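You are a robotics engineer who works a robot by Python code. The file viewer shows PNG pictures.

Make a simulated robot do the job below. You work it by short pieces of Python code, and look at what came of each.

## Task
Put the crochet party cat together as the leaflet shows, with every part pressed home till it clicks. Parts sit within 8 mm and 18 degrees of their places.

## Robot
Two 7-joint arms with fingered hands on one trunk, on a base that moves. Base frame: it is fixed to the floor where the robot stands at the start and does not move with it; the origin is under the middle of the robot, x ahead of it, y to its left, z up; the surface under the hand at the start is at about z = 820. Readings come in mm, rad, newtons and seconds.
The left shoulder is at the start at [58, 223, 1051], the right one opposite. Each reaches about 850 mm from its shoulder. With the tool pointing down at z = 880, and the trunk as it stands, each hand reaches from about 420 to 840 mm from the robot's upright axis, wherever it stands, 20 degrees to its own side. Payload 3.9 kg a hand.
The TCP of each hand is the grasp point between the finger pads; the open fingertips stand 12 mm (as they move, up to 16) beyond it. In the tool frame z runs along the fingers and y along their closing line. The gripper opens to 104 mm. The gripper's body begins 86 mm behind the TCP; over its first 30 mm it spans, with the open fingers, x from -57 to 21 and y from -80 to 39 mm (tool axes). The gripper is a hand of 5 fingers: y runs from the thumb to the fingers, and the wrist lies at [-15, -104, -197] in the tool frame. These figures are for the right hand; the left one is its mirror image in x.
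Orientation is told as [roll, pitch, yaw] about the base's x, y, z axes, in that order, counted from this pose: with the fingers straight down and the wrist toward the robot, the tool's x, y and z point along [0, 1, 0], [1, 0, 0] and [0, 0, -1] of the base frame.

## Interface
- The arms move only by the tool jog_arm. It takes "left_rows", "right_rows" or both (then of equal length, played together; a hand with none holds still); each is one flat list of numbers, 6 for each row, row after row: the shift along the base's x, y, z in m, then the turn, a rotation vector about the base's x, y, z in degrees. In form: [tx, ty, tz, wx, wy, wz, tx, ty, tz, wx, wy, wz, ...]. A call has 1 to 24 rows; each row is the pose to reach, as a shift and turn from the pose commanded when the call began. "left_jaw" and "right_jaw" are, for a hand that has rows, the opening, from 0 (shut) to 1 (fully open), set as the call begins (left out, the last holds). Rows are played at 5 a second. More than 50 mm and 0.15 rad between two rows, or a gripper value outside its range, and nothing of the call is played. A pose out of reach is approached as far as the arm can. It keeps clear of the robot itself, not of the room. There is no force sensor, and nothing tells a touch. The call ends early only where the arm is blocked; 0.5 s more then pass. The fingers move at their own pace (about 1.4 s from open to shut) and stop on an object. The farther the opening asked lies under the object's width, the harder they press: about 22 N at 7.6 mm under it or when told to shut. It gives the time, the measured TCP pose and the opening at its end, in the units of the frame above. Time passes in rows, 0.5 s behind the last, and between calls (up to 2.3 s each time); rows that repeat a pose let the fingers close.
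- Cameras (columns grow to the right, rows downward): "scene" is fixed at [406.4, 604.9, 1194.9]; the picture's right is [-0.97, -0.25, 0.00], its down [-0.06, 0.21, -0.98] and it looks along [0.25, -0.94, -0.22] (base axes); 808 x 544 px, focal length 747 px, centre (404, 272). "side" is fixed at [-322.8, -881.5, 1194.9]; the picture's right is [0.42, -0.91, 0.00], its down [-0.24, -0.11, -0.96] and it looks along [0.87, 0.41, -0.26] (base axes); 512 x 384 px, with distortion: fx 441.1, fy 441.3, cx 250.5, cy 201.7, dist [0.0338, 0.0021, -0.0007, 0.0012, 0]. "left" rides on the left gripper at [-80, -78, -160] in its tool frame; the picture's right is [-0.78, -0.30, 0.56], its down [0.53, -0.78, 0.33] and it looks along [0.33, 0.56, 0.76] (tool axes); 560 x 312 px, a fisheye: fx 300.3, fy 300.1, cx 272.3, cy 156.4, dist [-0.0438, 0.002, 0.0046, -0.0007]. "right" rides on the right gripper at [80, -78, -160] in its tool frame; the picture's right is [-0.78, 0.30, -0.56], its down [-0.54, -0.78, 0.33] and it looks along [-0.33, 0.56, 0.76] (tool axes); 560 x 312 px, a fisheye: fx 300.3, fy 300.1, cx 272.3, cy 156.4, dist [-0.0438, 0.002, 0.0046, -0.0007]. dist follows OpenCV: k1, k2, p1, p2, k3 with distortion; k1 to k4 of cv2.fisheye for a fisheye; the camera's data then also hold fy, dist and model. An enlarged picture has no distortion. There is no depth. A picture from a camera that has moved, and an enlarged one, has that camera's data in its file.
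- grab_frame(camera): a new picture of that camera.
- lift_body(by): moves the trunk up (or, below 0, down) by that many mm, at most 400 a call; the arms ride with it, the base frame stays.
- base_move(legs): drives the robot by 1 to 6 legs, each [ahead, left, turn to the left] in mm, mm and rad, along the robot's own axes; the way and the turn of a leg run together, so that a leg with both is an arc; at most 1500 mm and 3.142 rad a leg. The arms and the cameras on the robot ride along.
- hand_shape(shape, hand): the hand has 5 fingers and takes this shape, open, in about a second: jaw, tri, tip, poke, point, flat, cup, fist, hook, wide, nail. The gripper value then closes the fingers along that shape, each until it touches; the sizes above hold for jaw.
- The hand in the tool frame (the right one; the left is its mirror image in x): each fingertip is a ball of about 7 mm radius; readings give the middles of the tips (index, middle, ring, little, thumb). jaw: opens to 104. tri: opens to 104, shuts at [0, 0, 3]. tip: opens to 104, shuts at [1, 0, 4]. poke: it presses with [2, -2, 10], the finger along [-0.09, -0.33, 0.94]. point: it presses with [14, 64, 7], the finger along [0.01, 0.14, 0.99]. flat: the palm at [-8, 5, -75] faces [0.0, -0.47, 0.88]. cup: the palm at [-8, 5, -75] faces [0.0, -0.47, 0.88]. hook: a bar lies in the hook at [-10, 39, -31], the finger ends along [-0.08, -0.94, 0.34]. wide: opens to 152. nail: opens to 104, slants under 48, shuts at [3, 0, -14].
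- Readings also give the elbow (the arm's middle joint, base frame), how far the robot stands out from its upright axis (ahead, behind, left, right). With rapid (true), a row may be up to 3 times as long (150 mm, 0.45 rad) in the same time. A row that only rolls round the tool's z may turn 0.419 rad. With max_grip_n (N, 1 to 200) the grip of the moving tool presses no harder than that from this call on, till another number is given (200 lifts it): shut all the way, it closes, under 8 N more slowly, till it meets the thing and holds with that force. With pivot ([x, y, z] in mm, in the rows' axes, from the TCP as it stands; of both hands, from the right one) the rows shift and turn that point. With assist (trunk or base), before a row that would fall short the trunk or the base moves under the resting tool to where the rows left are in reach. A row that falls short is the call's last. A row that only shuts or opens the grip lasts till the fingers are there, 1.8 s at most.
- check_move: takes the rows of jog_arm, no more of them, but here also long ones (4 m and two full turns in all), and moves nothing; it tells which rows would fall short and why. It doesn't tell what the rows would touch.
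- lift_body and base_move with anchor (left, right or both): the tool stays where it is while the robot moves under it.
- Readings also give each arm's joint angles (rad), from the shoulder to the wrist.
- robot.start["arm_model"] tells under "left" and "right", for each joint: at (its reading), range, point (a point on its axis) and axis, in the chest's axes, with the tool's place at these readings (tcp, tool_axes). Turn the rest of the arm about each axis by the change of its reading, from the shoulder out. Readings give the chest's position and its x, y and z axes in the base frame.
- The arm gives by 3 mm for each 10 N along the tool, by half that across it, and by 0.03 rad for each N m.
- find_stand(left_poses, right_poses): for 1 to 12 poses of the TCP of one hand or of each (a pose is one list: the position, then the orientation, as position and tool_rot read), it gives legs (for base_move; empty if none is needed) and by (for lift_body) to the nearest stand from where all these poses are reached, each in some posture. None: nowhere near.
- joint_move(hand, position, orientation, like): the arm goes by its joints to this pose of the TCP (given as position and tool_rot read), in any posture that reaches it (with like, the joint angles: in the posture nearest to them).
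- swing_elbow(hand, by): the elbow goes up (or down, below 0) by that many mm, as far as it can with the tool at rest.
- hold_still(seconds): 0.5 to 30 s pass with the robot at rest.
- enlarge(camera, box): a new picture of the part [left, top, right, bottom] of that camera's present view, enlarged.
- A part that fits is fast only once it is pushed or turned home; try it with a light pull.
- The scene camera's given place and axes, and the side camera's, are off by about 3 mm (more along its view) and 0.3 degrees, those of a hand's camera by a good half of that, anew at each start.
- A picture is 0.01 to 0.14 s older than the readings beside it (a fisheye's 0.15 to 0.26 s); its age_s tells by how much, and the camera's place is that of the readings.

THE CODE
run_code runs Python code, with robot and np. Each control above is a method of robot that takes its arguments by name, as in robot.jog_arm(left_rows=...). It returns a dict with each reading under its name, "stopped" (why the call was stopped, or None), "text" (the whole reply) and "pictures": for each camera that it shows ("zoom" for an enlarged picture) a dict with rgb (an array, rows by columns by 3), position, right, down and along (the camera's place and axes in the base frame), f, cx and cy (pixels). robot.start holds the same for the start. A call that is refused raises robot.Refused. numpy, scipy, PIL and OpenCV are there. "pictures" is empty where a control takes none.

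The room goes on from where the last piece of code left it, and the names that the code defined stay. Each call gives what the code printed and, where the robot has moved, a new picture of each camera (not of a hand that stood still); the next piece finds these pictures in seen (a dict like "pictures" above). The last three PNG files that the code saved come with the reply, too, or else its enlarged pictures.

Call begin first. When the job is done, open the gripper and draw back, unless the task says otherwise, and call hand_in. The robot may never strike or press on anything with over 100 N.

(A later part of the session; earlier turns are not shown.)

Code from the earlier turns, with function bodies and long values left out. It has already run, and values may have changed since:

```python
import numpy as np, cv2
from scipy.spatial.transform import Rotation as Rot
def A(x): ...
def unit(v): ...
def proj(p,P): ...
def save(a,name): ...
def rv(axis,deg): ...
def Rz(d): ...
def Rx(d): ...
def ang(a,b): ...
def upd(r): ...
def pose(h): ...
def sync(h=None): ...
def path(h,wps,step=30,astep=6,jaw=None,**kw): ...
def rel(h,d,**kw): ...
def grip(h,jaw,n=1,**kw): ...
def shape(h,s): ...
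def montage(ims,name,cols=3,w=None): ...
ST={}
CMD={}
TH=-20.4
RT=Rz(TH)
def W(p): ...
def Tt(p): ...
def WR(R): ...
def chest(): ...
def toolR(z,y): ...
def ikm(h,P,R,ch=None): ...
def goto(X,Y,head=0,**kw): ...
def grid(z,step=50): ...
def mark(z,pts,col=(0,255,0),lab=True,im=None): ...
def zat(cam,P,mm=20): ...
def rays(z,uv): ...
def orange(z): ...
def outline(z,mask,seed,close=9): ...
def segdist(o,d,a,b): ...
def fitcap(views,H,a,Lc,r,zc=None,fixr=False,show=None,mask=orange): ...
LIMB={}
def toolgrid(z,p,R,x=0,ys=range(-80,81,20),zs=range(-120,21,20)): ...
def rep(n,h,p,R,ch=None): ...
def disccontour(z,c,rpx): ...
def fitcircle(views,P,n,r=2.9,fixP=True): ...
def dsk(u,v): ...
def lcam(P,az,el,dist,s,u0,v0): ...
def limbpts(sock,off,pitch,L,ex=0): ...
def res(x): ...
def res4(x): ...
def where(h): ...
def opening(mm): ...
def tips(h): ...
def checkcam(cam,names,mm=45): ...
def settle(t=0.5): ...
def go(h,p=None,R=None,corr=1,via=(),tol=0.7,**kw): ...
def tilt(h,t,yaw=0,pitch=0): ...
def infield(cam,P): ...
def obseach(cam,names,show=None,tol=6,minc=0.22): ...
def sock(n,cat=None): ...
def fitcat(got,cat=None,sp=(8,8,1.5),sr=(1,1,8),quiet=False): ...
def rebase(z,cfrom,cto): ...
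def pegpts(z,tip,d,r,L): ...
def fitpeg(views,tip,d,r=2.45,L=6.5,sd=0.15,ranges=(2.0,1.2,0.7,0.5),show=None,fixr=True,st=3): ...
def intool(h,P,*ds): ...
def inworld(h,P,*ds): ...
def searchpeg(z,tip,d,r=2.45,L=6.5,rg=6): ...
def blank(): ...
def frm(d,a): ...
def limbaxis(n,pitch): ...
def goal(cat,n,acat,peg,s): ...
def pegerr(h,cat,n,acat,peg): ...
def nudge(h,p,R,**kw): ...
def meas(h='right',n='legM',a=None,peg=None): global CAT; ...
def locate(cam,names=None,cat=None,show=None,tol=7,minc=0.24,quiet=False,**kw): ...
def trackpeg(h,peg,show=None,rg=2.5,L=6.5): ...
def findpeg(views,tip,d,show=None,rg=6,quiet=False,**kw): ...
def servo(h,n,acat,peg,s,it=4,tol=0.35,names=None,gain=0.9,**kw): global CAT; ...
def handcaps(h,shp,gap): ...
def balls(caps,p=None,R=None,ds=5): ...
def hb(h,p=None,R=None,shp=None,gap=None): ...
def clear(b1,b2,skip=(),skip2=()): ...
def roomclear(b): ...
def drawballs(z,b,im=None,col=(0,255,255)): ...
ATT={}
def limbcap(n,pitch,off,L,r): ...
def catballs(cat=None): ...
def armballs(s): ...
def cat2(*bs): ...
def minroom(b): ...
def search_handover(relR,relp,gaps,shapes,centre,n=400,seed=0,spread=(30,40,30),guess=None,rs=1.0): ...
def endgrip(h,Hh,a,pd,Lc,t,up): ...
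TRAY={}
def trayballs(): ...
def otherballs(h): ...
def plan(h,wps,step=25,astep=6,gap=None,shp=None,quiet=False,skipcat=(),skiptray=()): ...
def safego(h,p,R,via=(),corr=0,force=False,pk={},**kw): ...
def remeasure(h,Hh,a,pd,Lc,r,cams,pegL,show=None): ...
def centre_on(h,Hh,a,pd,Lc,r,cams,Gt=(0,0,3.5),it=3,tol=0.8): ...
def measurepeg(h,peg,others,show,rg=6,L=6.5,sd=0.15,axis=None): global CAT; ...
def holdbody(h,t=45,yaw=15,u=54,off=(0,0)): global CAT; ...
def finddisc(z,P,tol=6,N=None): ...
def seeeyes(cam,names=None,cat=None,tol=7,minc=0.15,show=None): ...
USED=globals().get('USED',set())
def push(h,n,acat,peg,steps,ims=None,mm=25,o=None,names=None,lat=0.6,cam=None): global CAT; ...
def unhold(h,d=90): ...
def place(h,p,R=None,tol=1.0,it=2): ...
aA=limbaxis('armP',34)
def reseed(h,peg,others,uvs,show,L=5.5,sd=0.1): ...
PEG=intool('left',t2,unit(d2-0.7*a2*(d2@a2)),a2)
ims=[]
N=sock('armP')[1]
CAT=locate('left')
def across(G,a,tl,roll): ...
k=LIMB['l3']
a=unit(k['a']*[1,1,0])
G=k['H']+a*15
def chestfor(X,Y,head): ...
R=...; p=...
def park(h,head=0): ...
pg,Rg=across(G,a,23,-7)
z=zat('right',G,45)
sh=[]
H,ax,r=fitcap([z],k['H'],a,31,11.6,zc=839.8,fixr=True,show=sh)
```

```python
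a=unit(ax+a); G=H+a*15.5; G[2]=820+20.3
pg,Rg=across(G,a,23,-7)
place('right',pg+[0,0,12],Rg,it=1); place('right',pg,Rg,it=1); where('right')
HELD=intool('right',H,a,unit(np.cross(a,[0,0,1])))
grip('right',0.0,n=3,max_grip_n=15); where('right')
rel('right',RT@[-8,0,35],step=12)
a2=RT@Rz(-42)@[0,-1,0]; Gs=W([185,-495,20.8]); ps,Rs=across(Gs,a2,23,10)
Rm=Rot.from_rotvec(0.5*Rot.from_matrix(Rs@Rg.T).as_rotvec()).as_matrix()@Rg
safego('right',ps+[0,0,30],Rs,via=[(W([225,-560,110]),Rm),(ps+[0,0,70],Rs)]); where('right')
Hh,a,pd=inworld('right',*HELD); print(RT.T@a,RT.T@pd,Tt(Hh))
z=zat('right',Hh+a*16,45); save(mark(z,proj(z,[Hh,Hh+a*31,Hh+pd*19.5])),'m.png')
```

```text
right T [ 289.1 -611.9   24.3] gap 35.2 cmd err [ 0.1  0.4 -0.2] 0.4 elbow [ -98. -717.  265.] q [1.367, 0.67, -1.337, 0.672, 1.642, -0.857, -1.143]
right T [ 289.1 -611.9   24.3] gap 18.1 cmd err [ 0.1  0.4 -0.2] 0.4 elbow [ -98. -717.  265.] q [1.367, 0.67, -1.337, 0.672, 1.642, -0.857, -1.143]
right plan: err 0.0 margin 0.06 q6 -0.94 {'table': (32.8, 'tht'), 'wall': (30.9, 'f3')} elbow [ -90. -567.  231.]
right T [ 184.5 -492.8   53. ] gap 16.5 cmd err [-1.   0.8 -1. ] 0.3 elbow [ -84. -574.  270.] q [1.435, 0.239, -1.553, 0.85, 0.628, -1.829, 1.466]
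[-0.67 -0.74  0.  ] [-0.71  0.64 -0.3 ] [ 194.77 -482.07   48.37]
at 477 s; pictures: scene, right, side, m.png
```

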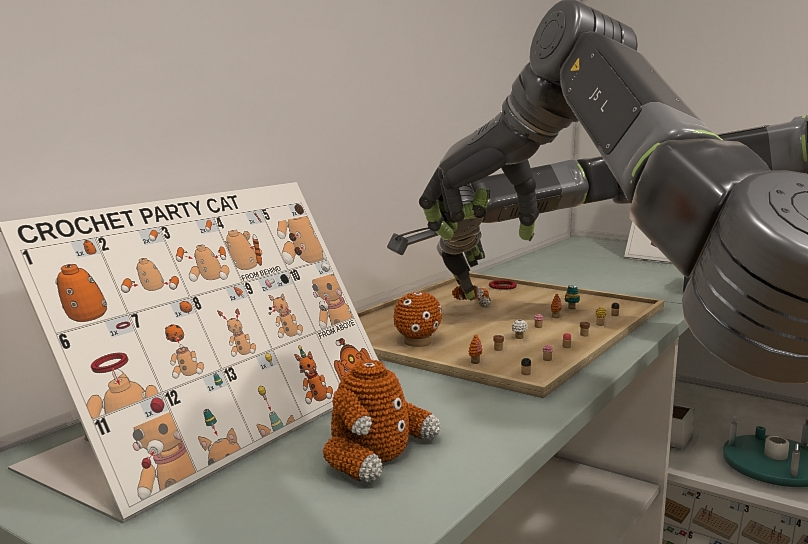

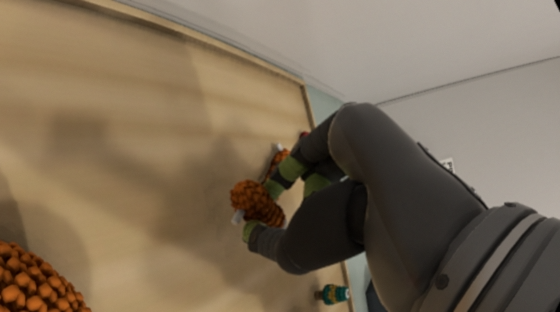

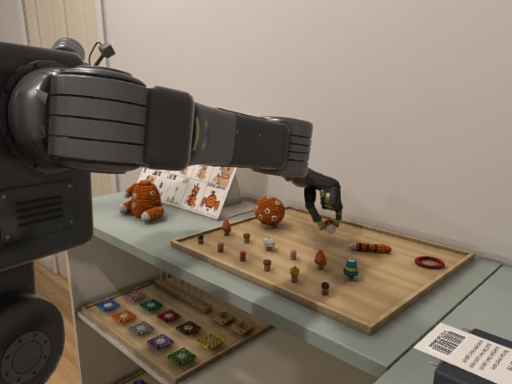

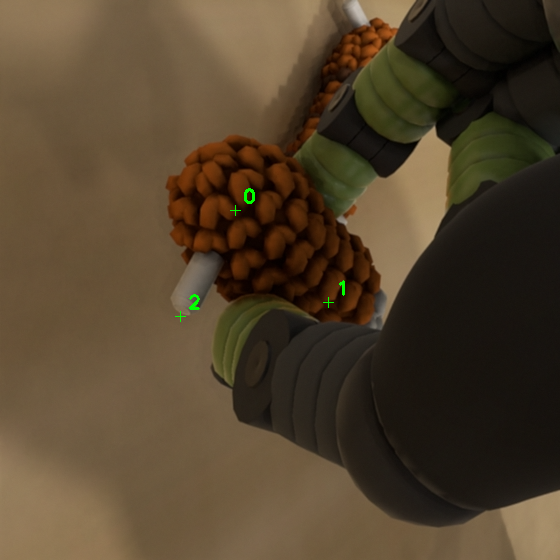

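```python
plan('right',[(ps,Rs)])
place('right',ps+[0,0,6],Rs,it=1); place('right',ps,Rs,it=1); where('right'); Hh,a,pd=inworld('right',*HELD)
grip('right',opening(28),n=3); rel('right',[0,0,40],step=12)
shape('right','tri'); grip('right',opening(76))
up=A([0,0,1.]); ph=unit(np.cross(a,up)); Hh[2]=839.8
pg,Rg=endgrip('right',Hh,a,ph,32,32,up)
Rm=Rot.from_rotvec(0.5*Rot.from_matrix(Rg@Rs.T).as_rotvec()).as_matrix()@Rs
safego('right',pg+[0,0,35],Rg,via=[(pg+[0,0,70],Rm)]); where('right')
vs=[zat('right',Hh+a*16,45),zat('scene',Hh+a*16,35)]; sh=[]
H,ax,r=fitcap(vs[:1],Hh,a,31,11.6,zc=839.8,fixr=True,show=sh); print(Tt(H),Tt(Hh),RT.T@ax)
montage([sh[0],mark(vs[1],proj(vs[1],[H,H+ax*31,H+pd*19.5]))],'m.png',w=500)
```

```text
right plan: err 0.0 margin 0.20 q6 -1.80 {'table': (3.0, 'tht'), 'tray': (25.6, 'cam', 'head')} elbow [ -89. -564.  235.]
right T [ 186.5 -493.3   25.4] gap 18.4 cmd err [0.1 2.3 1.3] 0.6 elbow [ -86. -564.  253.] q [1.388, 0.213, -1.553, 0.782, 0.604, -1.77, 1.48]
right plan: err 0.0 margin 0.19 q6 -1.15 {'table': (34.3, 'f1t'), 'tray': (38.8, 'tht', 'tail')} elbow [ -98. -669.  224.]
right T [ 186.9 -500.2   56.4] gap 76.1 cmd err [-0.5 -4.5 -1.3] 0.4 elbow [ -98. -686.  242.] q [1.281, 0.567, -0.949, 0.541, 1.871, -1.34, -0.604]
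[ 196.85 -487.93   19.8 ] [ 196.72 -482.64   19.8 ] [-0.66 -0.75  0.  ]
at 492 s; pictures: scene, right, side, m.png
```

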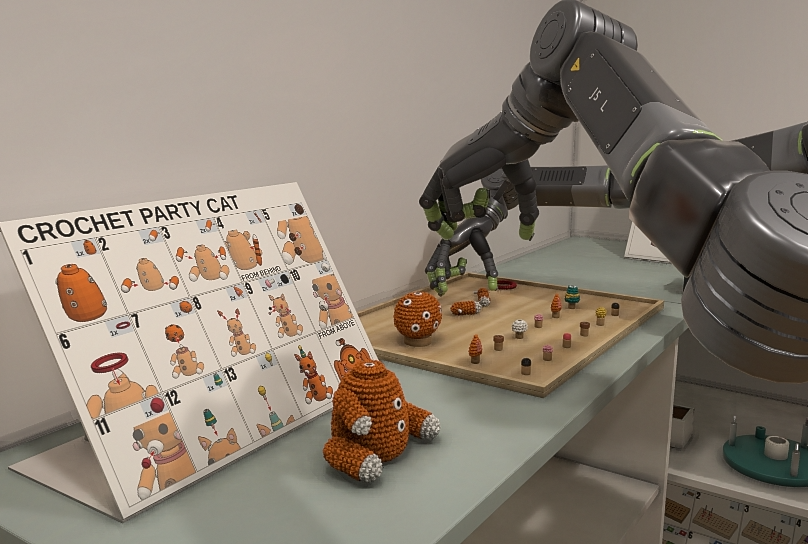

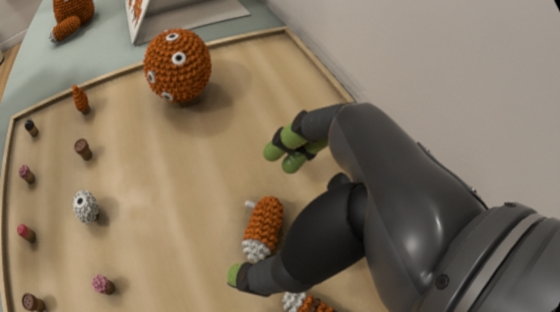

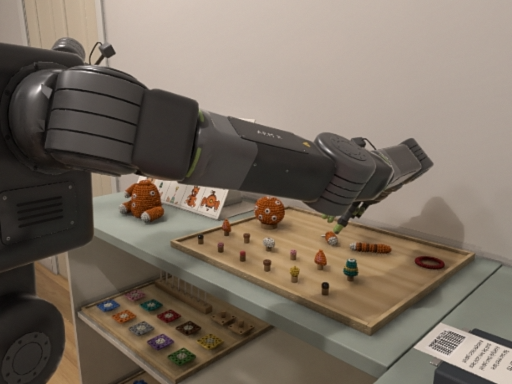

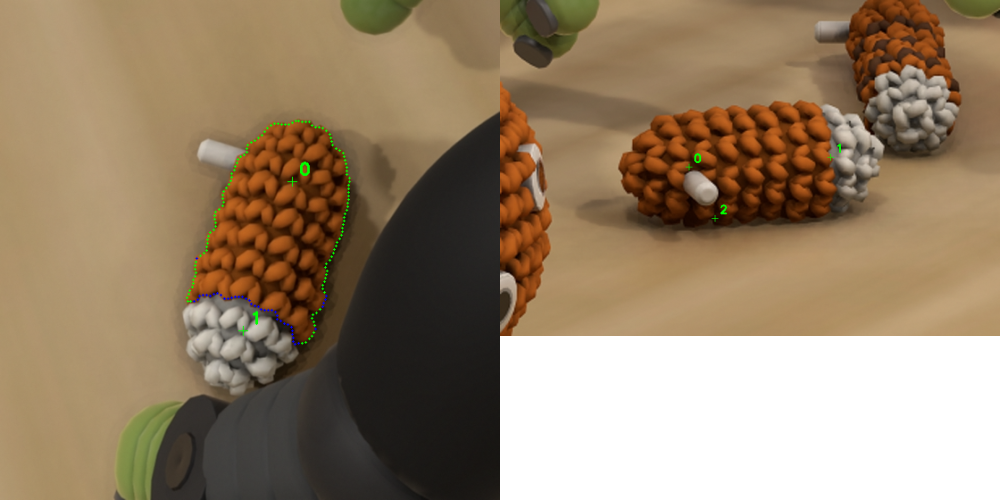

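```python
a=ax; ph=unit(np.cross(a,up)); pg,Rg=endgrip('right',H+[0,0,1.0],a,ph,31,36,up); print(roomclear(hb('right',pg,Rg))['table'])
place('right',pg+[0,0,12],Rg,it=1)
z=zat('right',H+a*16,45); H2,ax,r=fitcap([z],H,a,31,11.6,zc=839.8,fixr=True); print(RT.T@(H2-H),ang(ax,a)); H=H2
pg,Rg=endgrip('right',H+[0,0,1.0],a,ph,31,36,up)
place('right',pg,Rg,it=1); where('right')
z=zat('right',H+a*16,45); H2,ax,r=fitcap([z],H,a,31,11.6,zc=839.8,fixr=True); print(intool('right',H2+a*15.5,ax))
HELD=intool('right',H2,a,ph)
grip('right',0.0,n=6,max_grip_n=200); settle(); where('right'); print(ST['right_fingertips'])
rel('right',[0,0,30],step=10); settle(); where('right')
Hh,a,pd=inworld('right',*HELD); vs=[zat('right',Hh+a*16,45),zat('scene',Hh+a*16,35)]
montage([z['rgb']]+[mark(z,proj(z,[Hh,Hh+a*31,Hh+pd*19.5])) for z in vs],'m.png',w=450)
```

```text
(-0.2, 'f1t')
[0.36 2.63 0.  ] 0.1664170992145503
FAR FROM COMMAND [-5.46 -0.44 18.82] 1.5811430004165103
clock: 494.8
left_position: [526.4, -185.6, 1061.6]
left_tool_rot: [-0.38, 0.001, -0.091]
left_finger_gap: 70.3
left_shape: tri
left_fingertips: [[-8.8, 42.7, 3.8], [9.3, 42.0, 4.6], [25.7, -7.1, -56.3], [35.9, -8.1, -62.1], [0.0, -42.7, 3.2]]
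left_joint angles: [1.299, 0.944, -0.852, 2.054, 1.218, -1.421, 1.107]
left_elbow: [299.0, 142.3, 1099.6]
right_position: [626.6, -645.9, 857.2]
right_tool_
right T [ 186.7 -500.1   34.1] gap 76.1 cmd err [-1.2 -1.4  6.4] 0.1 elbow [ -85. -638.  253.] q [1.328, 0.414, -0.829, 0.161, 1.796, -1.422, -0.819]
(array([-7.96,  2.26, 11.89]), array([-0.  , -1.  , -0.01]))
right T [ 186.9 -500.6   34.7] gap 26.6 cmd err [-1. -2.  7.] 0.1 elbow [ -85. -638.  253.] q [1.33, 0.414, -0.829, 0.161, 1.796, -1.424, -0.819]
[[7.0, 0.9, 1.6], [-8.8, 27.3, 4.1], [-24.8, -7.6, -61.9], [-37.1, -7.1, -67.6], [0.9, -26.2, 2.9]]
FAR FROM COMMAND [-1.9 -1.2  8.3] 0.24311239478457983
clock: 501.7
left_position: [526.3, -185.8, 1061.6]
left_tool_rot: [-0.38, 0.001, -0.091]
left_finger_gap: 70.3
left_shape: tri
left_fingertips: [[-8.8, 42.7, 3.8], [9.3, 42.0, 4.6], [25.7, -7.1, -56.3], [35.9, -8.1, -62.1], [0.0, -42.7, 3.2]]
left_joint angles: [1.304, 0.942, -0.85, 2.054, 1.22, -1.424, 1.107]
left_elbow: [299.7, 143.2, 1096.7]
right_position: [626.4, -647.1, 886.0]
right_tool_ro
right T [ 186.5 -500.5   65.9] gap 24.4 cmd err [ 0.   0.  -0.1] 0.0 elbow [ -94. -672.  250.] q [1.311, 0.527, -0.941, 0.429, 1.899, -1.401, -0.649]
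at 502 s; pictures: scene, right, side, m.png
```

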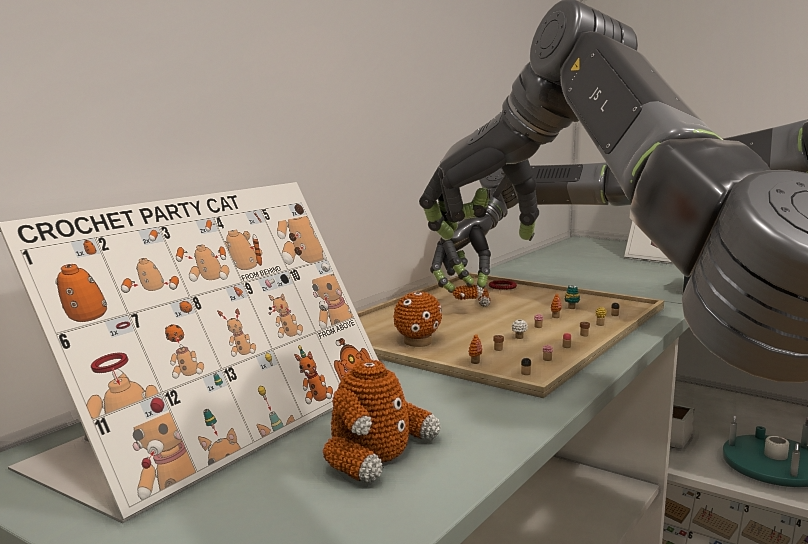

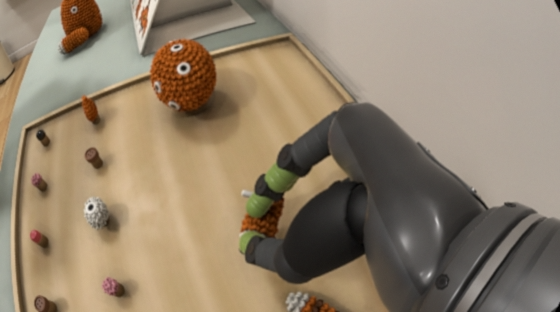

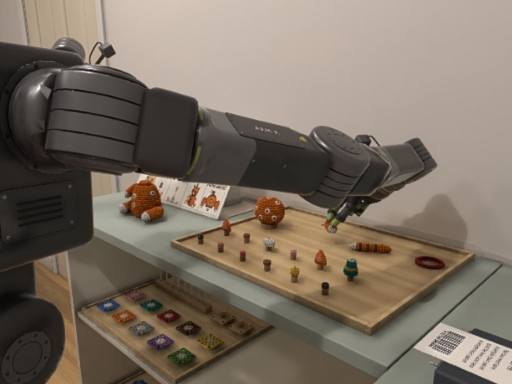

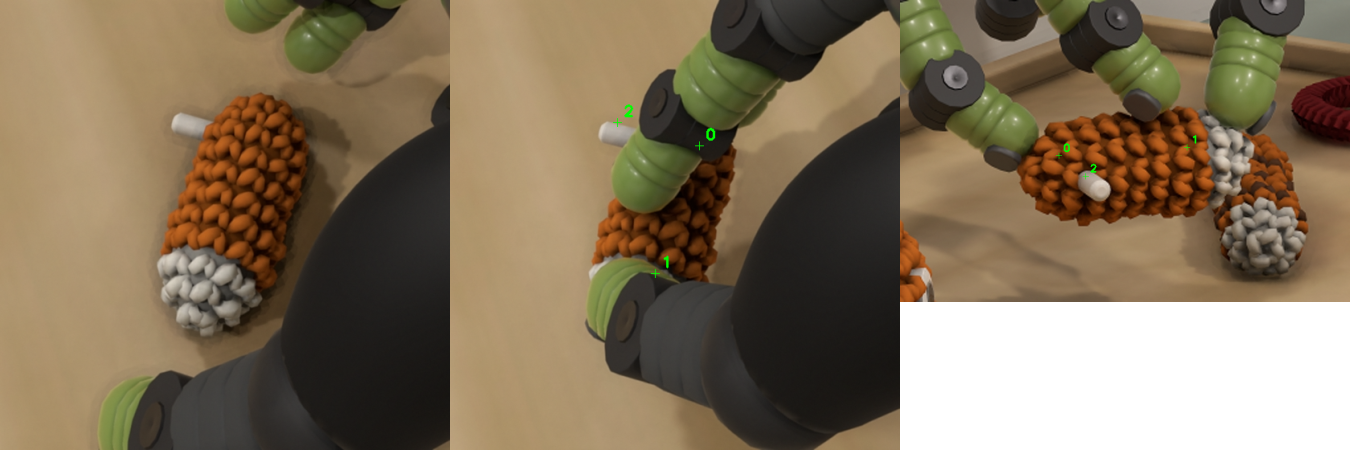

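```python
def place(h,p,R=None,tol=1.0,it=2):
    R=CMD[h][1] if R is None else R
    if not nudge(h,p,R,step=12): raise RuntimeError('fell short')
    settle()
    for i in range(it):
        e=p-pose(h)[0]
        if np.linalg.norm(e)<tol: break
        if not rel(h,e*0.7): raise RuntimeError('fell short')
        settle()
    if np.linalg.norm(p-pose(h)[0])>4.5: raise RuntimeError('off by %s'%(pose(h)[0]-p))
sync('right'); rel('right',[0,0,-27],step=7); settle(); where('right')
grip('right',opening(76),n=5); sync('right'); rel('right',RT@[-10,0,45],step=12)
upd(robot.lift_body(by=-45)); sync(); settle(); print(Tt(ST['chest position'])); where('right')
vs=[zat('right',H+a*16,55),zat('scene',H+a*16,45)]
montage([mark(z,proj(z,[H,H+a*31]),im=grid(z)) for z in vs],'m.png',w=560)
```

```text
right T [ 185.9 -498.5   37.1] gap 24.8 cmd err [-0.6  2.  -1.8] 0.1 elbow [ -89. -653.  247.] q [1.312, 0.459, -0.929, 0.272, 1.892, -1.401, -0.757]
[-484.63 -394.36  286.2 ]
right T [ 176.6 -496.9   38.9] gap 77.3 cmd err [1.8 0.9 0. ] 0.0 elbow [ -99. -681.  155.] q [1.134, 0.52, -0.337, 0.78, 1.405, -1.564, -0.445]
at 509 s; pictures: scene, right, left, side, m.png
```

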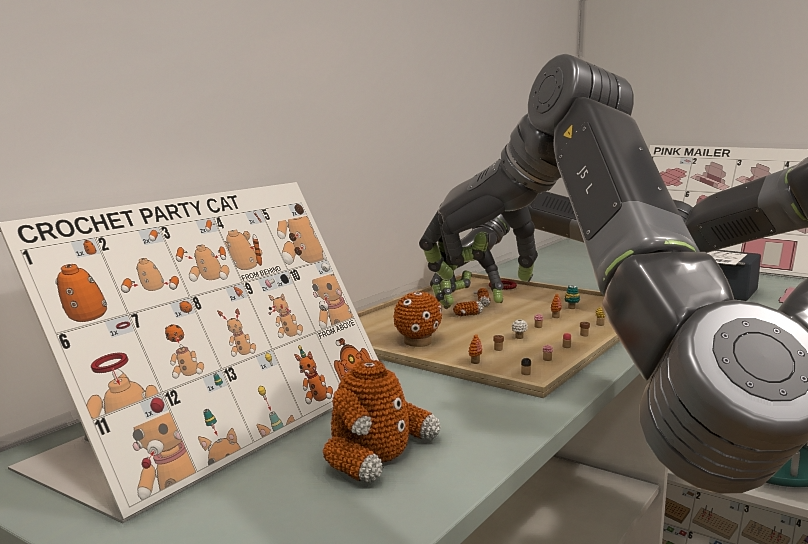

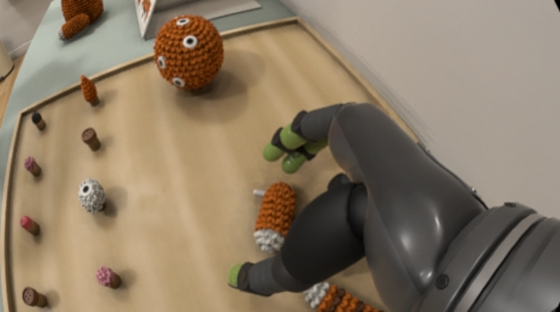

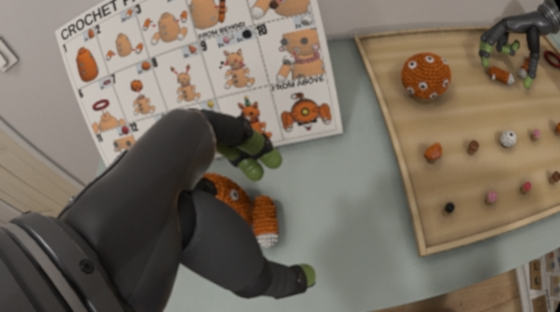

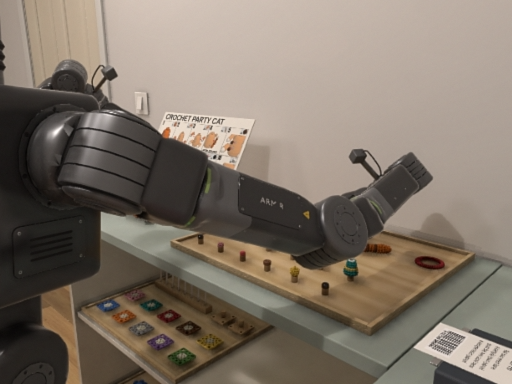

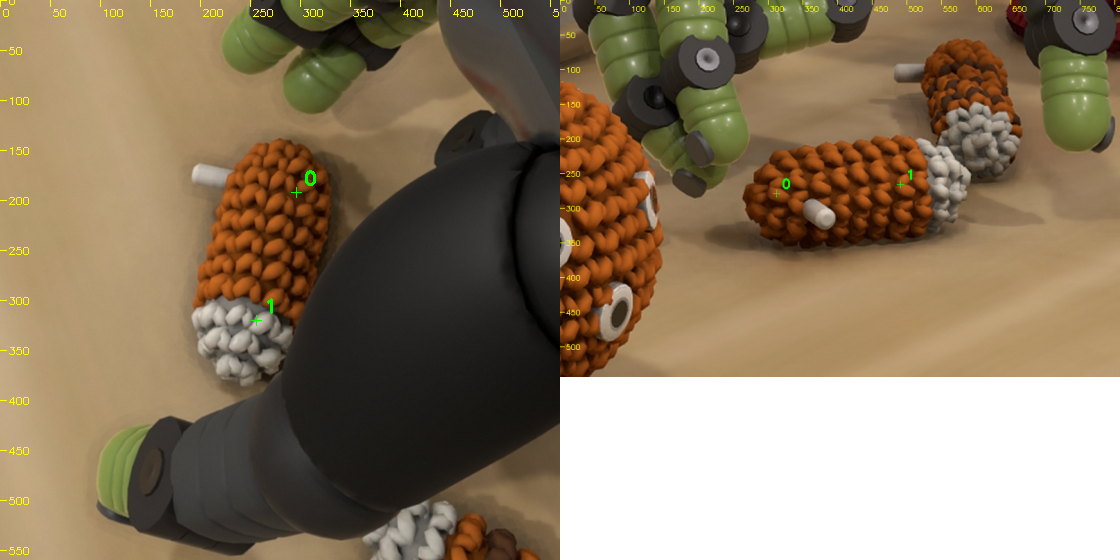

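```python
H,a,r=fitcap(vs[:1],H,a,31,11.6,zc=839.8,fixr=True); print(Tt(H),RT.T@a)
ph=unit(np.cross(a,up)); pg,Rg=endgrip('right',H+[0,0,1.0],a,ph,31,35,up)
plan('right',[(pg+[0,0,14],Rg),(pg,Rg)])
place('right',pg+[0,0,14],Rg,it=1)
def lying(h,H,a,Lc,r,zc,Gt,it=3,tol=0.9):
    for k in range(it+1):
        z=zat(h,H+a*Lc/2,Lc/2+r+18); H,a2,_=fitcap([z],H,a,Lc,r,zc=zc,fixr=True); c,at=intool(h,H+a*Lc/2,a2); e=c-Gt; print(' centre in tool',c,at)
        if (np.hypot(e[0],e[2])<tol and abs(e[1])<2) or k==it: break
        if not rel(h,pose(h)[1]@e*0.9): raise RuntimeError('short')
        settle()
    return H,z
Gt=Rg.T@(H+a*15.5-pg); H,z=lying('right',H,a,31,11.6,839.8,Gt); where('right')
HELD=intool('right',H,a,ph)
grip('right',0.0,n=6,max_grip_n=200); settle(); where('right'); print(ST['right_fingertips'])
vs=[zat('right',H+a*16,45),zat('scene',H+a*16,35)]
montage([z['rgb']]+[mark(z,proj(z,[H,H+a*31,H+ph*19.5])) for z in vs],'m.png',w=450)
```

```text
[ 193.59 -484.11   19.8 ] [-0.61 -0.79 -0.  ]
right plan: err 0.0 margin 0.43 q6 -1.56 {'table': (-0.1, 'f1t'), 'tray': (12.5, 'th', 'tail')} elbow [ -82. -657.  183.]
 centre in tool [-7.49 -0.66 15.15] [-0.02 -1.   -0.01]
 centre in tool [-1.27 -1.03  4.61] [-0.02 -1.   -0.01]
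right T [ 184.2 -498.5   24.3] gap 77.3 cmd err [ 0.3 -1.  -2.1] 0.2 elbow [ -88. -661.  177.] q [1.244, 0.464, -0.368, 0.527, 1.386, -1.581, -0.625]
right T [ 184.2 -498.5   24.3] gap 41.3 cmd err [ 0.3 -1.  -2.1] 0.3 elbow [ -88. -661.  177.] q [1.246, 0.464, -0.368, 0.525, 1.384, -1.581, -0.625]
[[9.6, 25.6, 3.6], [-7.5, 30.8, 4.0], [-24.6, -6.2, -64.7], [-37.0, -6.1, -70.1], [0.3, -32.2, 3.0]]
at 516 s; pictures: scene, right, side, m.png
```

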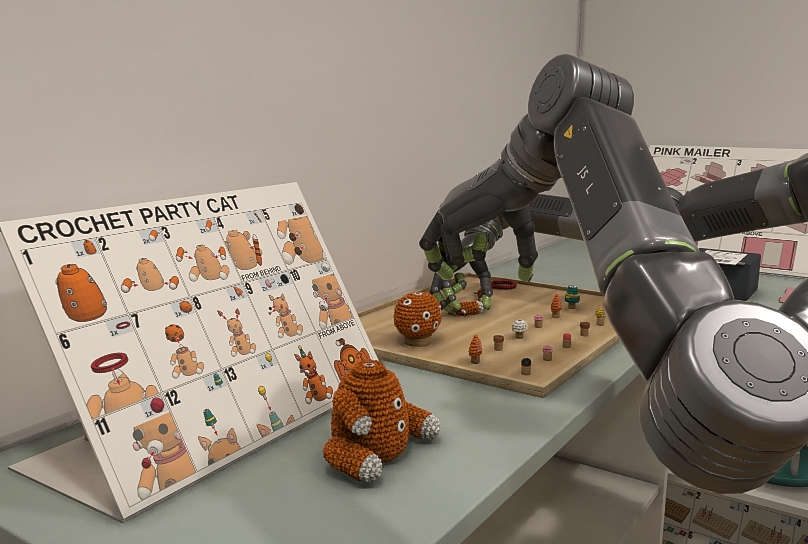

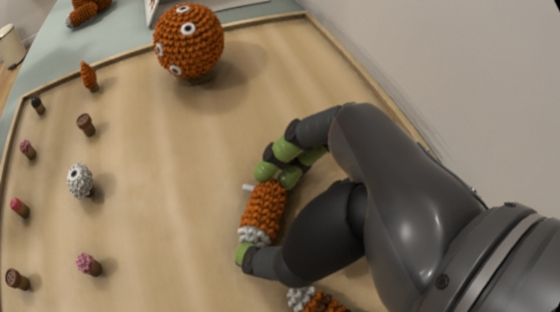

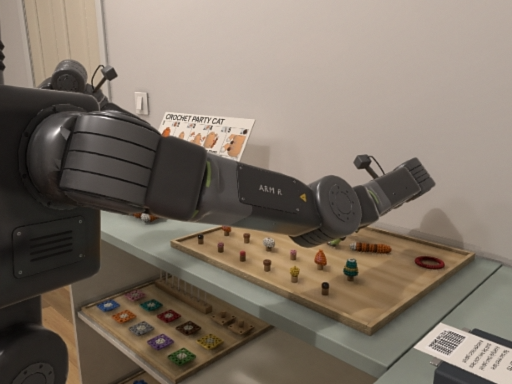

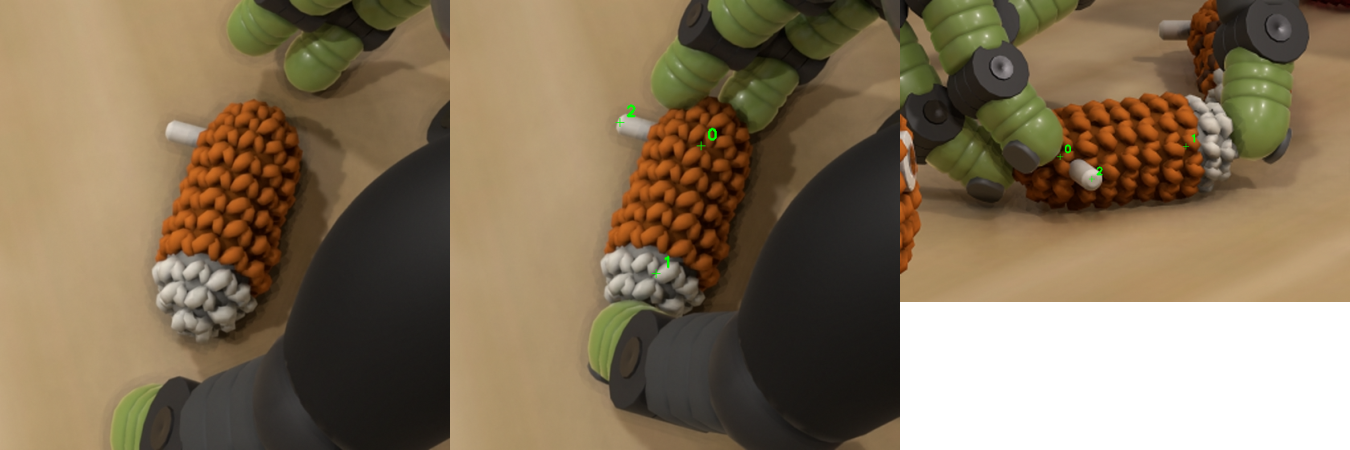

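```python
rel('right',RT@[-10,0,50],step=12); rel('right',RT@[-60,0,80]); upd(robot.lift_body(by=45)); sync()
park('right'); park('left'); goto(-560,-60,0); where('right')
shape('left','jaw'); grip('left',1.0)
aB=limbaxis('armM',34); PEG=(HELD[0]+HELD[2]*19.5,HELD[2],HELD[1])
safego('left',W([-20,140,140]),tilt('left',35,-10))
CAT=locate('left',tol=9)
p,R=goal(CAT,'armM',aB,PEG,40); p=p+RT@[-15,0,15]
safego('right',p,R,via=[(p+[0,0,50],R)]); where('right')
sh=[]; PEG2=measurepeg('right',PEG,['left'],sh,axis=(19.5,31,11.5),rg=4); print(PEG,PEG2); montage(sh,'m.png',cols=4,w=300)
```

```text
right plan: err 0.0 margin 0.43 q6 -1.24 {} elbow [-147. -804.  296.]
left plan: err 0.0 margin 0.47 q6 -1.40 {} elbow [-361.  114.  287.]
base at [-557.  -50.] 0.4
right T [ -69.6 -217.6  233.2] gap 41.0 cmd err [0. 0. 0.] 0.0 elbow [-304. -454.  180.] q [0.977, 0.604, -0.361, 2.035, 0.958, -1.784, 0.904]
left plan: err 0.0 margin 0.49 q6 -0.99 {} elbow [-357.  429.  225.]
cat by ['left'] ['neck', 'b1', 'b2'] T [ 9.43  7.43 -0.53] rpy [-0.06 -0.01  2.  ] res 0.01 sd [0.1 0.7 0.9 0.4 0.2 0.5]
right plan: err 0.0 margin 0.41 q6 -0.98 {} elbow [-328. -435.  131.]
right T [-18.6 -88.  108. ] gap 40.2 cmd err [-1.8 -1.7  1.2] 0.1 elbow [-354. -402.   89.] q [0.644, 0.447, -0.731, 2.011, 0.183, -1.026, 0.73]
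cat by ['right'] ['neck', 'b1', 'b2', 'armM'] T [9.54 6.58 0.41] rpy [0.08 0.22 2.48] res 0.05 sd [0.2 0.1 0.2 0.2 0.3 0.3]
cat by ['left'] ['neck', 'b1', 'b2'] T [ 9.46  7.53 -0.9 ] rpy [-0.02  0.04  1.96] res 0.01 sd [0.1 0.7 0.9 0.4 0.2 0.5]
peg moved [ 2.6 -0.9 -1.7] ray miss [0.03 0.03] dir [-0.07  0.94 -0.35] turned 2.8
axis [-0.82 -0.23 -0.52] angle to peg 88.8 peg from axis [-0.01  0.92 -0.39]
(array([14.69, 14.46, 15.84]), array([ 0.82, -0.  ,  0.58]), array([-0., -1.,  0.])) (array([12.76, 15.47, 18.17]), array([ 0.84, -0.01,  0.54]), array([ 0.01, -1.  ,  0.01]))
at 534 s; pictures: scene, right, left, side, m.png
```

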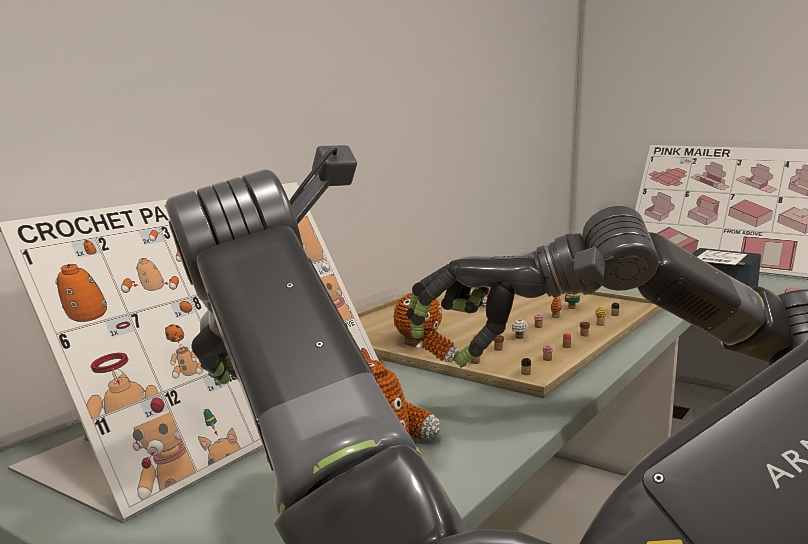

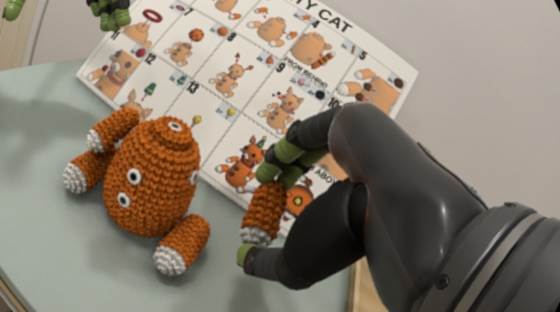

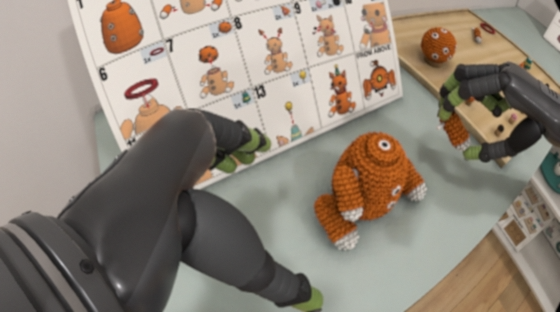

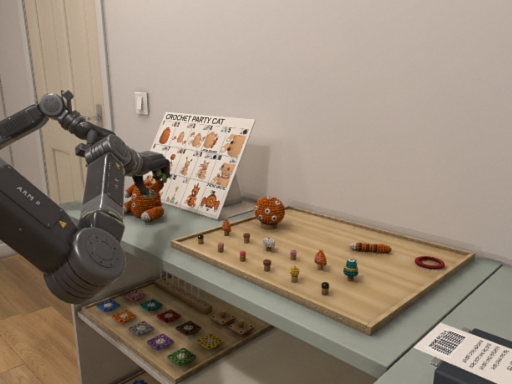

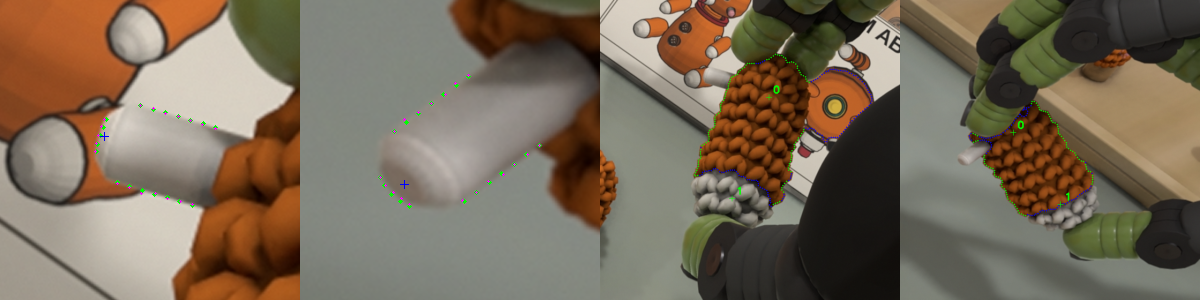

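```python
PEG=(PEG2[0],unit(PEG2[1]+PEG[1]),PEG2[2])
def partballs(names,cat=None):
    p,R=cat or CAT; return cat2(*[balls(ATT[n],p,R) for n in names])
for t,yw,u in [(45,15,54),(45,5,54),(38,5,56),(38,10,56)]:
    R=tilt('left',t,-yw+2); p=CAT[0]+[0,0,u]+RT@[0,2,0]-R[:,2]*3+R[:,1]*2
    print(t,yw,[clear(hb('left',p,R,'jaw',g),partballs(['armP','legP'])) for g in (104,78,45)])
p,R=goal(CAT,'armM',aB,PEG,-8.7); print(clear(hb('right',p,R),catballs()))
holdbody('left',t=40,yaw=8,u=55)
CAT=locate('right'); p,R=goal(CAT,'armM',aB,PEG,16)
safego('right',p,R,step=15)
sh=[]; PEG_=trackpeg('right',PEG,sh,rg=1.5,L=6)
servo('right','armM',aB,PEG,7,it=1); servo('right','armM',aB,PEG,3.5,it=2,tol=0.6)
z=zat('right',inworld('right',*PEG)[0],25); P,N=sock('armM')
montage(sh+[cv2.resize(mark(z,proj(z,[P,P+N*5,inworld('right',*PEG)[0]]),lab=False),(400,400))],'m.png')
```

```text
45 15 [(4.0, 'th', 'armP'), (2.2, 'th', 'armP'), (0.0, 'th', 'armP')]
45 5 [(8.9, 'th', 'armP'), (7.1, 'th', 'armP'), (4.8, 'th', 'armP')]
38 5 [(15.3, 'th', 'armP'), (13.6, 'th', 'armP'), (11.2, 'th', 'armP')]
38 10 [(12.7, 'th', 'armP'), (10.9, 'th', 'armP'), (8.4, 'th', 'armP')]
(-0.1, 'f0t', 'body')
cat by ['left'] ['neck', 'b1'] T [ 9.72  8.29 -0.14] rpy [ 0.06 -0.3   2.42] res 0.00 sd [0.3 1.2 1.3 1.  0.6 1.1]
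left plan: err 0.0 margin 0.83 q6 -0.92 {'cat': (20.1, 'tht', 'armP')} elbow [-318.  357.  164.]
left plan: err 0.0 margin 0.92 q6 -0.93 {'table': (31.9, 'f2t'), 'cat': (10.9, 'th', 'armP')} elbow [-322.  328.  132.]
left T [ 9.  14.3 55.6] gap 68.6 cmd err [-2.8  2.3 -1.6] 0.4 elbow [-332.  310.  113.] q [0.756, 0.469, -0.623, 1.581, 0.981, -1.012, 0.702]
cat by ['right'] ['neck', 'b1', 'b2'] T [10.33  7.22 -0.89] rpy [ 0.6  -0.21  3.56] res 0.01 sd [0.3 0.2 0.2 0.3 0.3 0.4]
right plan: err 0.0 margin 0.56 q6 -0.94 {'cat': (23.4, 'f0t', 'body')} elbow [-342. -389.   89.]
  peg in hand: sideways 0.31, lengthwise -1.04
cat by ['right'] ['neck', 'b1', 'b2'] T [11.26  7.49 -0.07] rpy [ 0.59 -0.27  3.15] res 0.00 sd [0.2 0.2 0.2 0.3 0.3 0.4]
  tip: out 16.04, across 0.26 0.35; tilt 0.5 roll 0.1
  tip: out 6.59, across -1.30 0.03; tilt 0.4 roll 0.0
cat by ['right'] ['neck', 'b1', 'b2'] T [11.06  7.85 -0.16] rpy [ 0.64 -0.25  3.29] res 0.00 sd [0.2 0.2 0.2 0.3 0.3 0.4]
  tip: out 5.97, across -0.91 -0.36; tilt 0.5 roll 0.0
  tip: out 4.39, across -0.82 0.31; tilt 0.5 roll -0.0
  tip: out 3.01, across 1.13 -0.13; tilt 0.5 roll 0.1
at 548 s; pictures: scene, right, left, side, m.png
```

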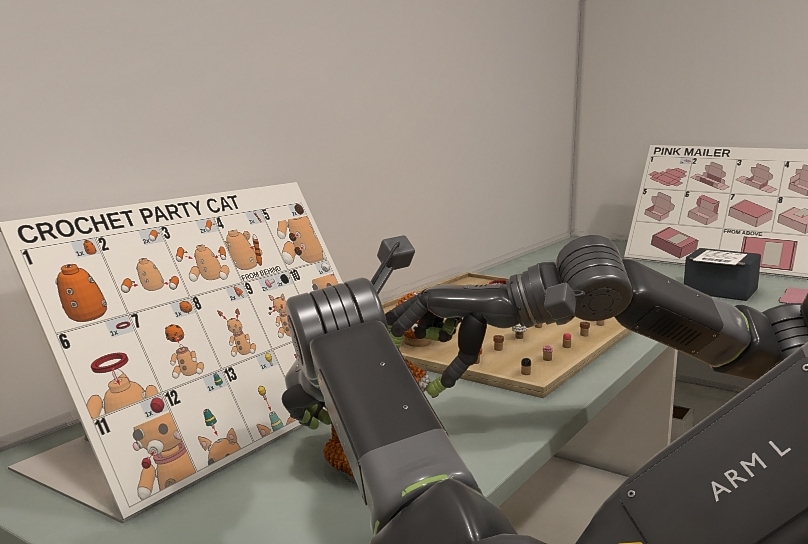

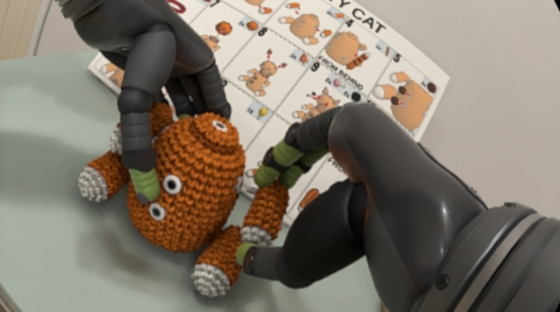

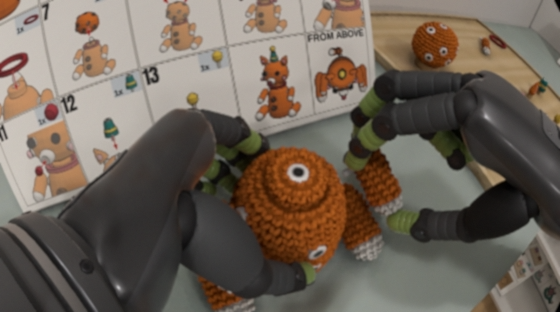

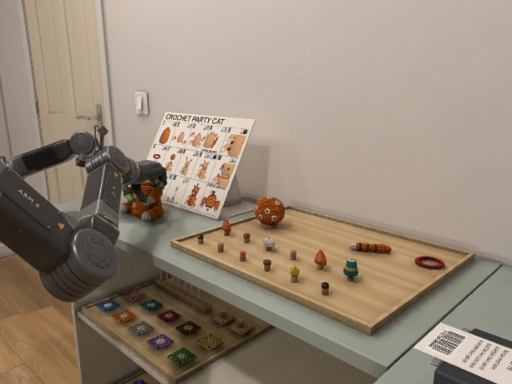

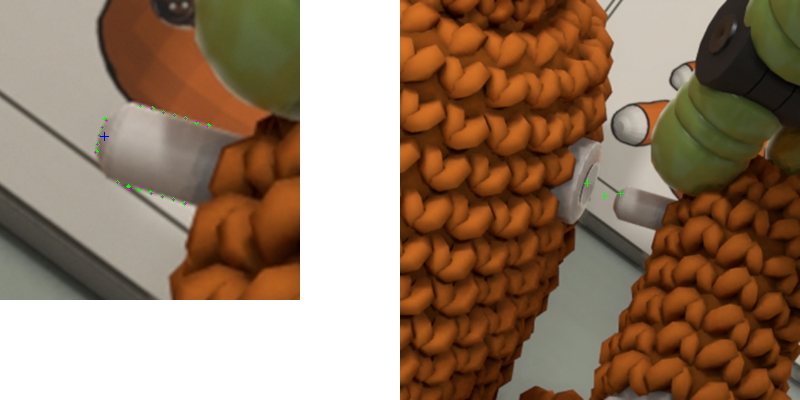

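```python
where('right'); print(ST['right_fingertips'])
N=sock('armM')[1]; rel('right',N*16+[0,0,6],step=8); settle()
cr=locate('right'); cl=locate('left',cat=cr,sp=(3,3,3),sr=(.2,.2,.3))
tp,d,a=inworld('right',*PEG); vs=[zat('right',tp,12),rebase(zat('left',tp,12),cl,cr)]
sh=[]; t2,d2=findpeg(vs,tp,d,show=sh,rg=4,sd=0.08)
sh+=[cv2.resize(zat(c,tp+a*12-d*18,40)['rgb'],(300,300)) for c in ('right','left')]
montage(sh,'m.png',cols=4); print(intool('right',t2,d2),PEG); where('right')
```

```text
right T [ -4.8 -52.2  79.3] gap 40.3 cmd err [0.1 1.1 1. ] 0.5 elbow [-347. -371.   76.] q [0.641, 0.34, -0.784, 1.88, 0.086, -0.962, 0.723]
[[8.6, 22.1, 4.2], [-8.1, 31.5, 4.1], [-25.0, -3.5, -66.1], [-37.7, -5.0, -71.2], [-0.3, -30.9, 2.6]]
cat by ['right'] ['neck', 'b1', 'b2'] T [11.11  7.66 -0.04] rpy [ 0.6  -0.3   3.04] res 0.00 sd [0.2 0.2 0.2 0.3 0.3 0.4]
cat by ['left'] ['neck', 'b1'] T [11.05  7.44 -0.43] rpy [ 0.6  -0.3   3.05] res 0.00 sd [0.1 0.2 0.4 0.2 0.2 0.2]
peg moved [ 2.  -1.6 -0.3] ray miss [0.01 0.01] dir [ 0.01  0.92 -0.39] turned 3.5
(array([10.54, 16.55, 18.93]), array([0.81, 0.04, 0.59])) (array([12.76, 15.47, 18.17]), array([ 0.83, -0.  ,  0.56]), array([ 0.01, -1.  ,  0.01]))
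right T [ -2.9 -66.   91. ] gap 40.6 cmd err [1.2 2.1 0.8] 0.5 elbow [-342. -386.   84.] q [0.665, 0.386, -0.777, 1.908, 0.133, -0.974, 0.726]
at 550 s; pictures: scene, right, side, m.png
```

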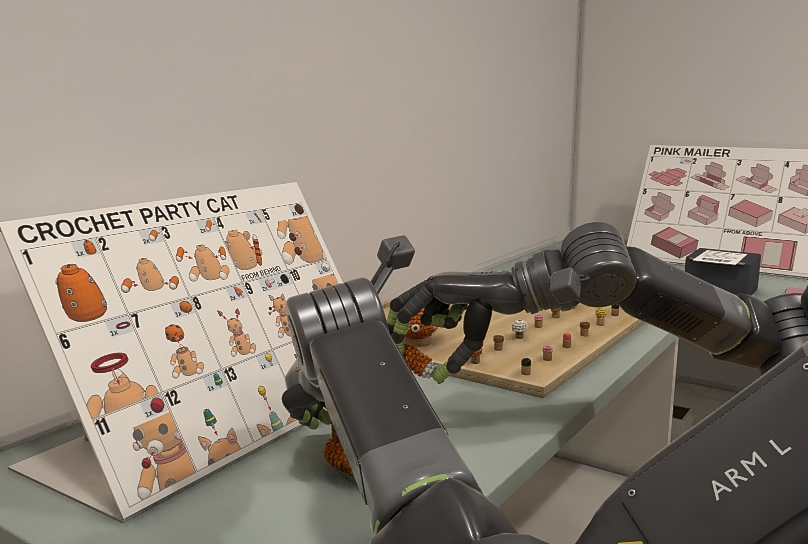

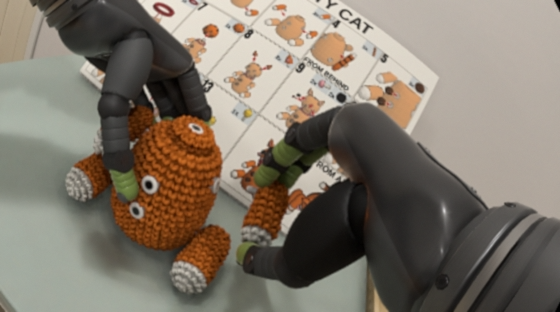

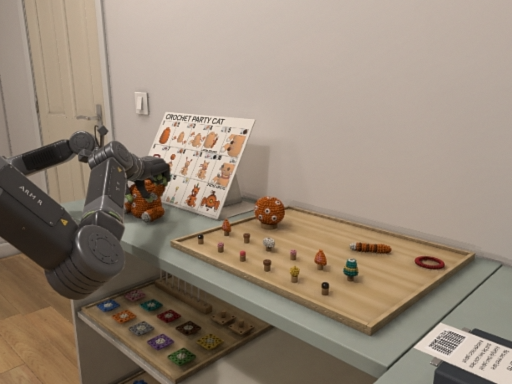

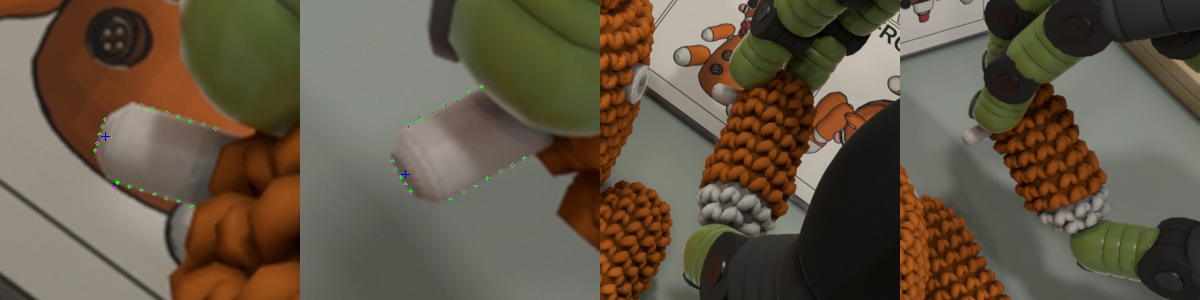

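```python
grip('right',0.0,n=1,max_grip_n=8); where('right'); print(ST['right_fingertips'])
Rr=pose('right')[1]; a_t=unit(A([0.13,-1,0.0])); PEG=intool('right',t2,d2)+(a_t,)
vs=[zat('right',t2-d2*19.5+a*16,40),rebase(zat('left',t2-d2*19.5+a*16,40),cl,cr)]
H,a,_=fitcap(vs[1:],t2-d2*19.5,Rr@a_t,31,11.5,fixr=True); print(intool('right',H,a))
Hh=PEG[0]-PEG[1]*19.5; pd=PEG[1]; a=unit(a_t-pd*(a_t@pd)); HELD=(Hh,a,pd); w=np.cross(pd,a)
p2,R2=endgrip('right',Hh,a,pd,32,55,w)
opts=[]
for sg in (1,-1):
    relR=toolR(w,pd*sg); relp=Hh+a*17-relR[:,2]*3.5
    print(sg,[clear(hb('left',relp,relR,'tip',g),hb('right',np.zeros(3),np.eye(3),'tri',42)) for g in (38,18)],clear(hb('left',relp,relR,'tip',18),hb('right',p2,R2,'tri',72)))
    for gs in ([0,1,-.1],[0,1,.5]):
        try: opts.append((sg,relp,relR)+search_handover(relR,relp,(72,38),('tri','tip'),[-85,-40,170],guess=WR(toolR(gs,[.9,0,-.2])),n=300,rs=1))
        except ValueError: print('none')
blank()
```

```text
right T [ -2.9 -65.9  90.9] gap 40.7 cmd err [1.2 2.2 0.7] 0.5 elbow [-342. -386.   84.] q [0.665, 0.386, -0.777, 1.908, 0.133, -0.974, 0.726]
[[8.7, 23.2, 2.9], [-8.4, 32.6, 3.9], [-25.0, -3.5, -66.1], [-37.7, -5.0, -71.2], [-0.3, -30.9, 2.6]]
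(array([ 19.69,  10.21, -12.25]), array([-0.67, -0.49,  0.56]))
1 [(10.4, 'tht', 'f2'), (16.5, 'f0t', 'f0t')] (10.1, 'th', 'f2')
margin 0.50 clear 70 [-70. -85. 177.] zR [0.4  0.66 0.64] yR [ 0.81  0.08 -0.59] [(array([ 0.06,  0.1 , -0.27,  2.  ,  1.  , -0.37,  1.8 ]), array([-511., -300.,    5.])), (array([ 0.46,  0.18, -0.3 ,  1.66,  1.82, -0.82, -0.56]), array([-392.,  228.,   39.]))]
margin 0.59 clear 77 [-71. -70. 202.] zR [-0.51  0.8   0.32] yR [ 0.43  0.56 -0.71] [(array([ 0.83,  0.39, -0.5 ,  1.33,  1.98, -1.41,  1.23]), array([-304., -387.,  124.])), (array([ 0.35,  0.19, -0.97,  1.93, -1.54, -1.  ,  2.41]), array([-429.,  218.,   22.]))]
-1 [(10.0, 'f0t', 'f2'), (16.7, 'tht', 'f0t')] (9.0, 'f0', 'f2')
margin 0.70 clear 44 [ -69. -104.  139.] zR [-0.35  0.94  0.02] yR [ 0.93  0.35 -0.02] [(array([ 0.47,  0.34, -0.22,  1.52,  1.84, -1.11,  0.35]), array([-388., -377.,   55.])), (array([ 0.36,  0.3 , -0.54,  1.78,  1.51, -0.66,  2.23]), array([-425.,  259.,   33.]))]
margin 0.61 clear 46 [-68. -89. 130.] zR [-0.28  0.96  0.07] yR [ 0.94  0.29 -0.19] [(array([ 0.44,  0.37, -0.28,  1.6 ,  1.76, -0.98,  0.59]), array([-399., -385.,   52.])), (array([ 0.4 ,  0.36, -0.53,  1.77,  1.58, -0.77,  2.39]), array([-415.,  279.,   43.]))]
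at 551 s; pictures: scene, side, z.png
```

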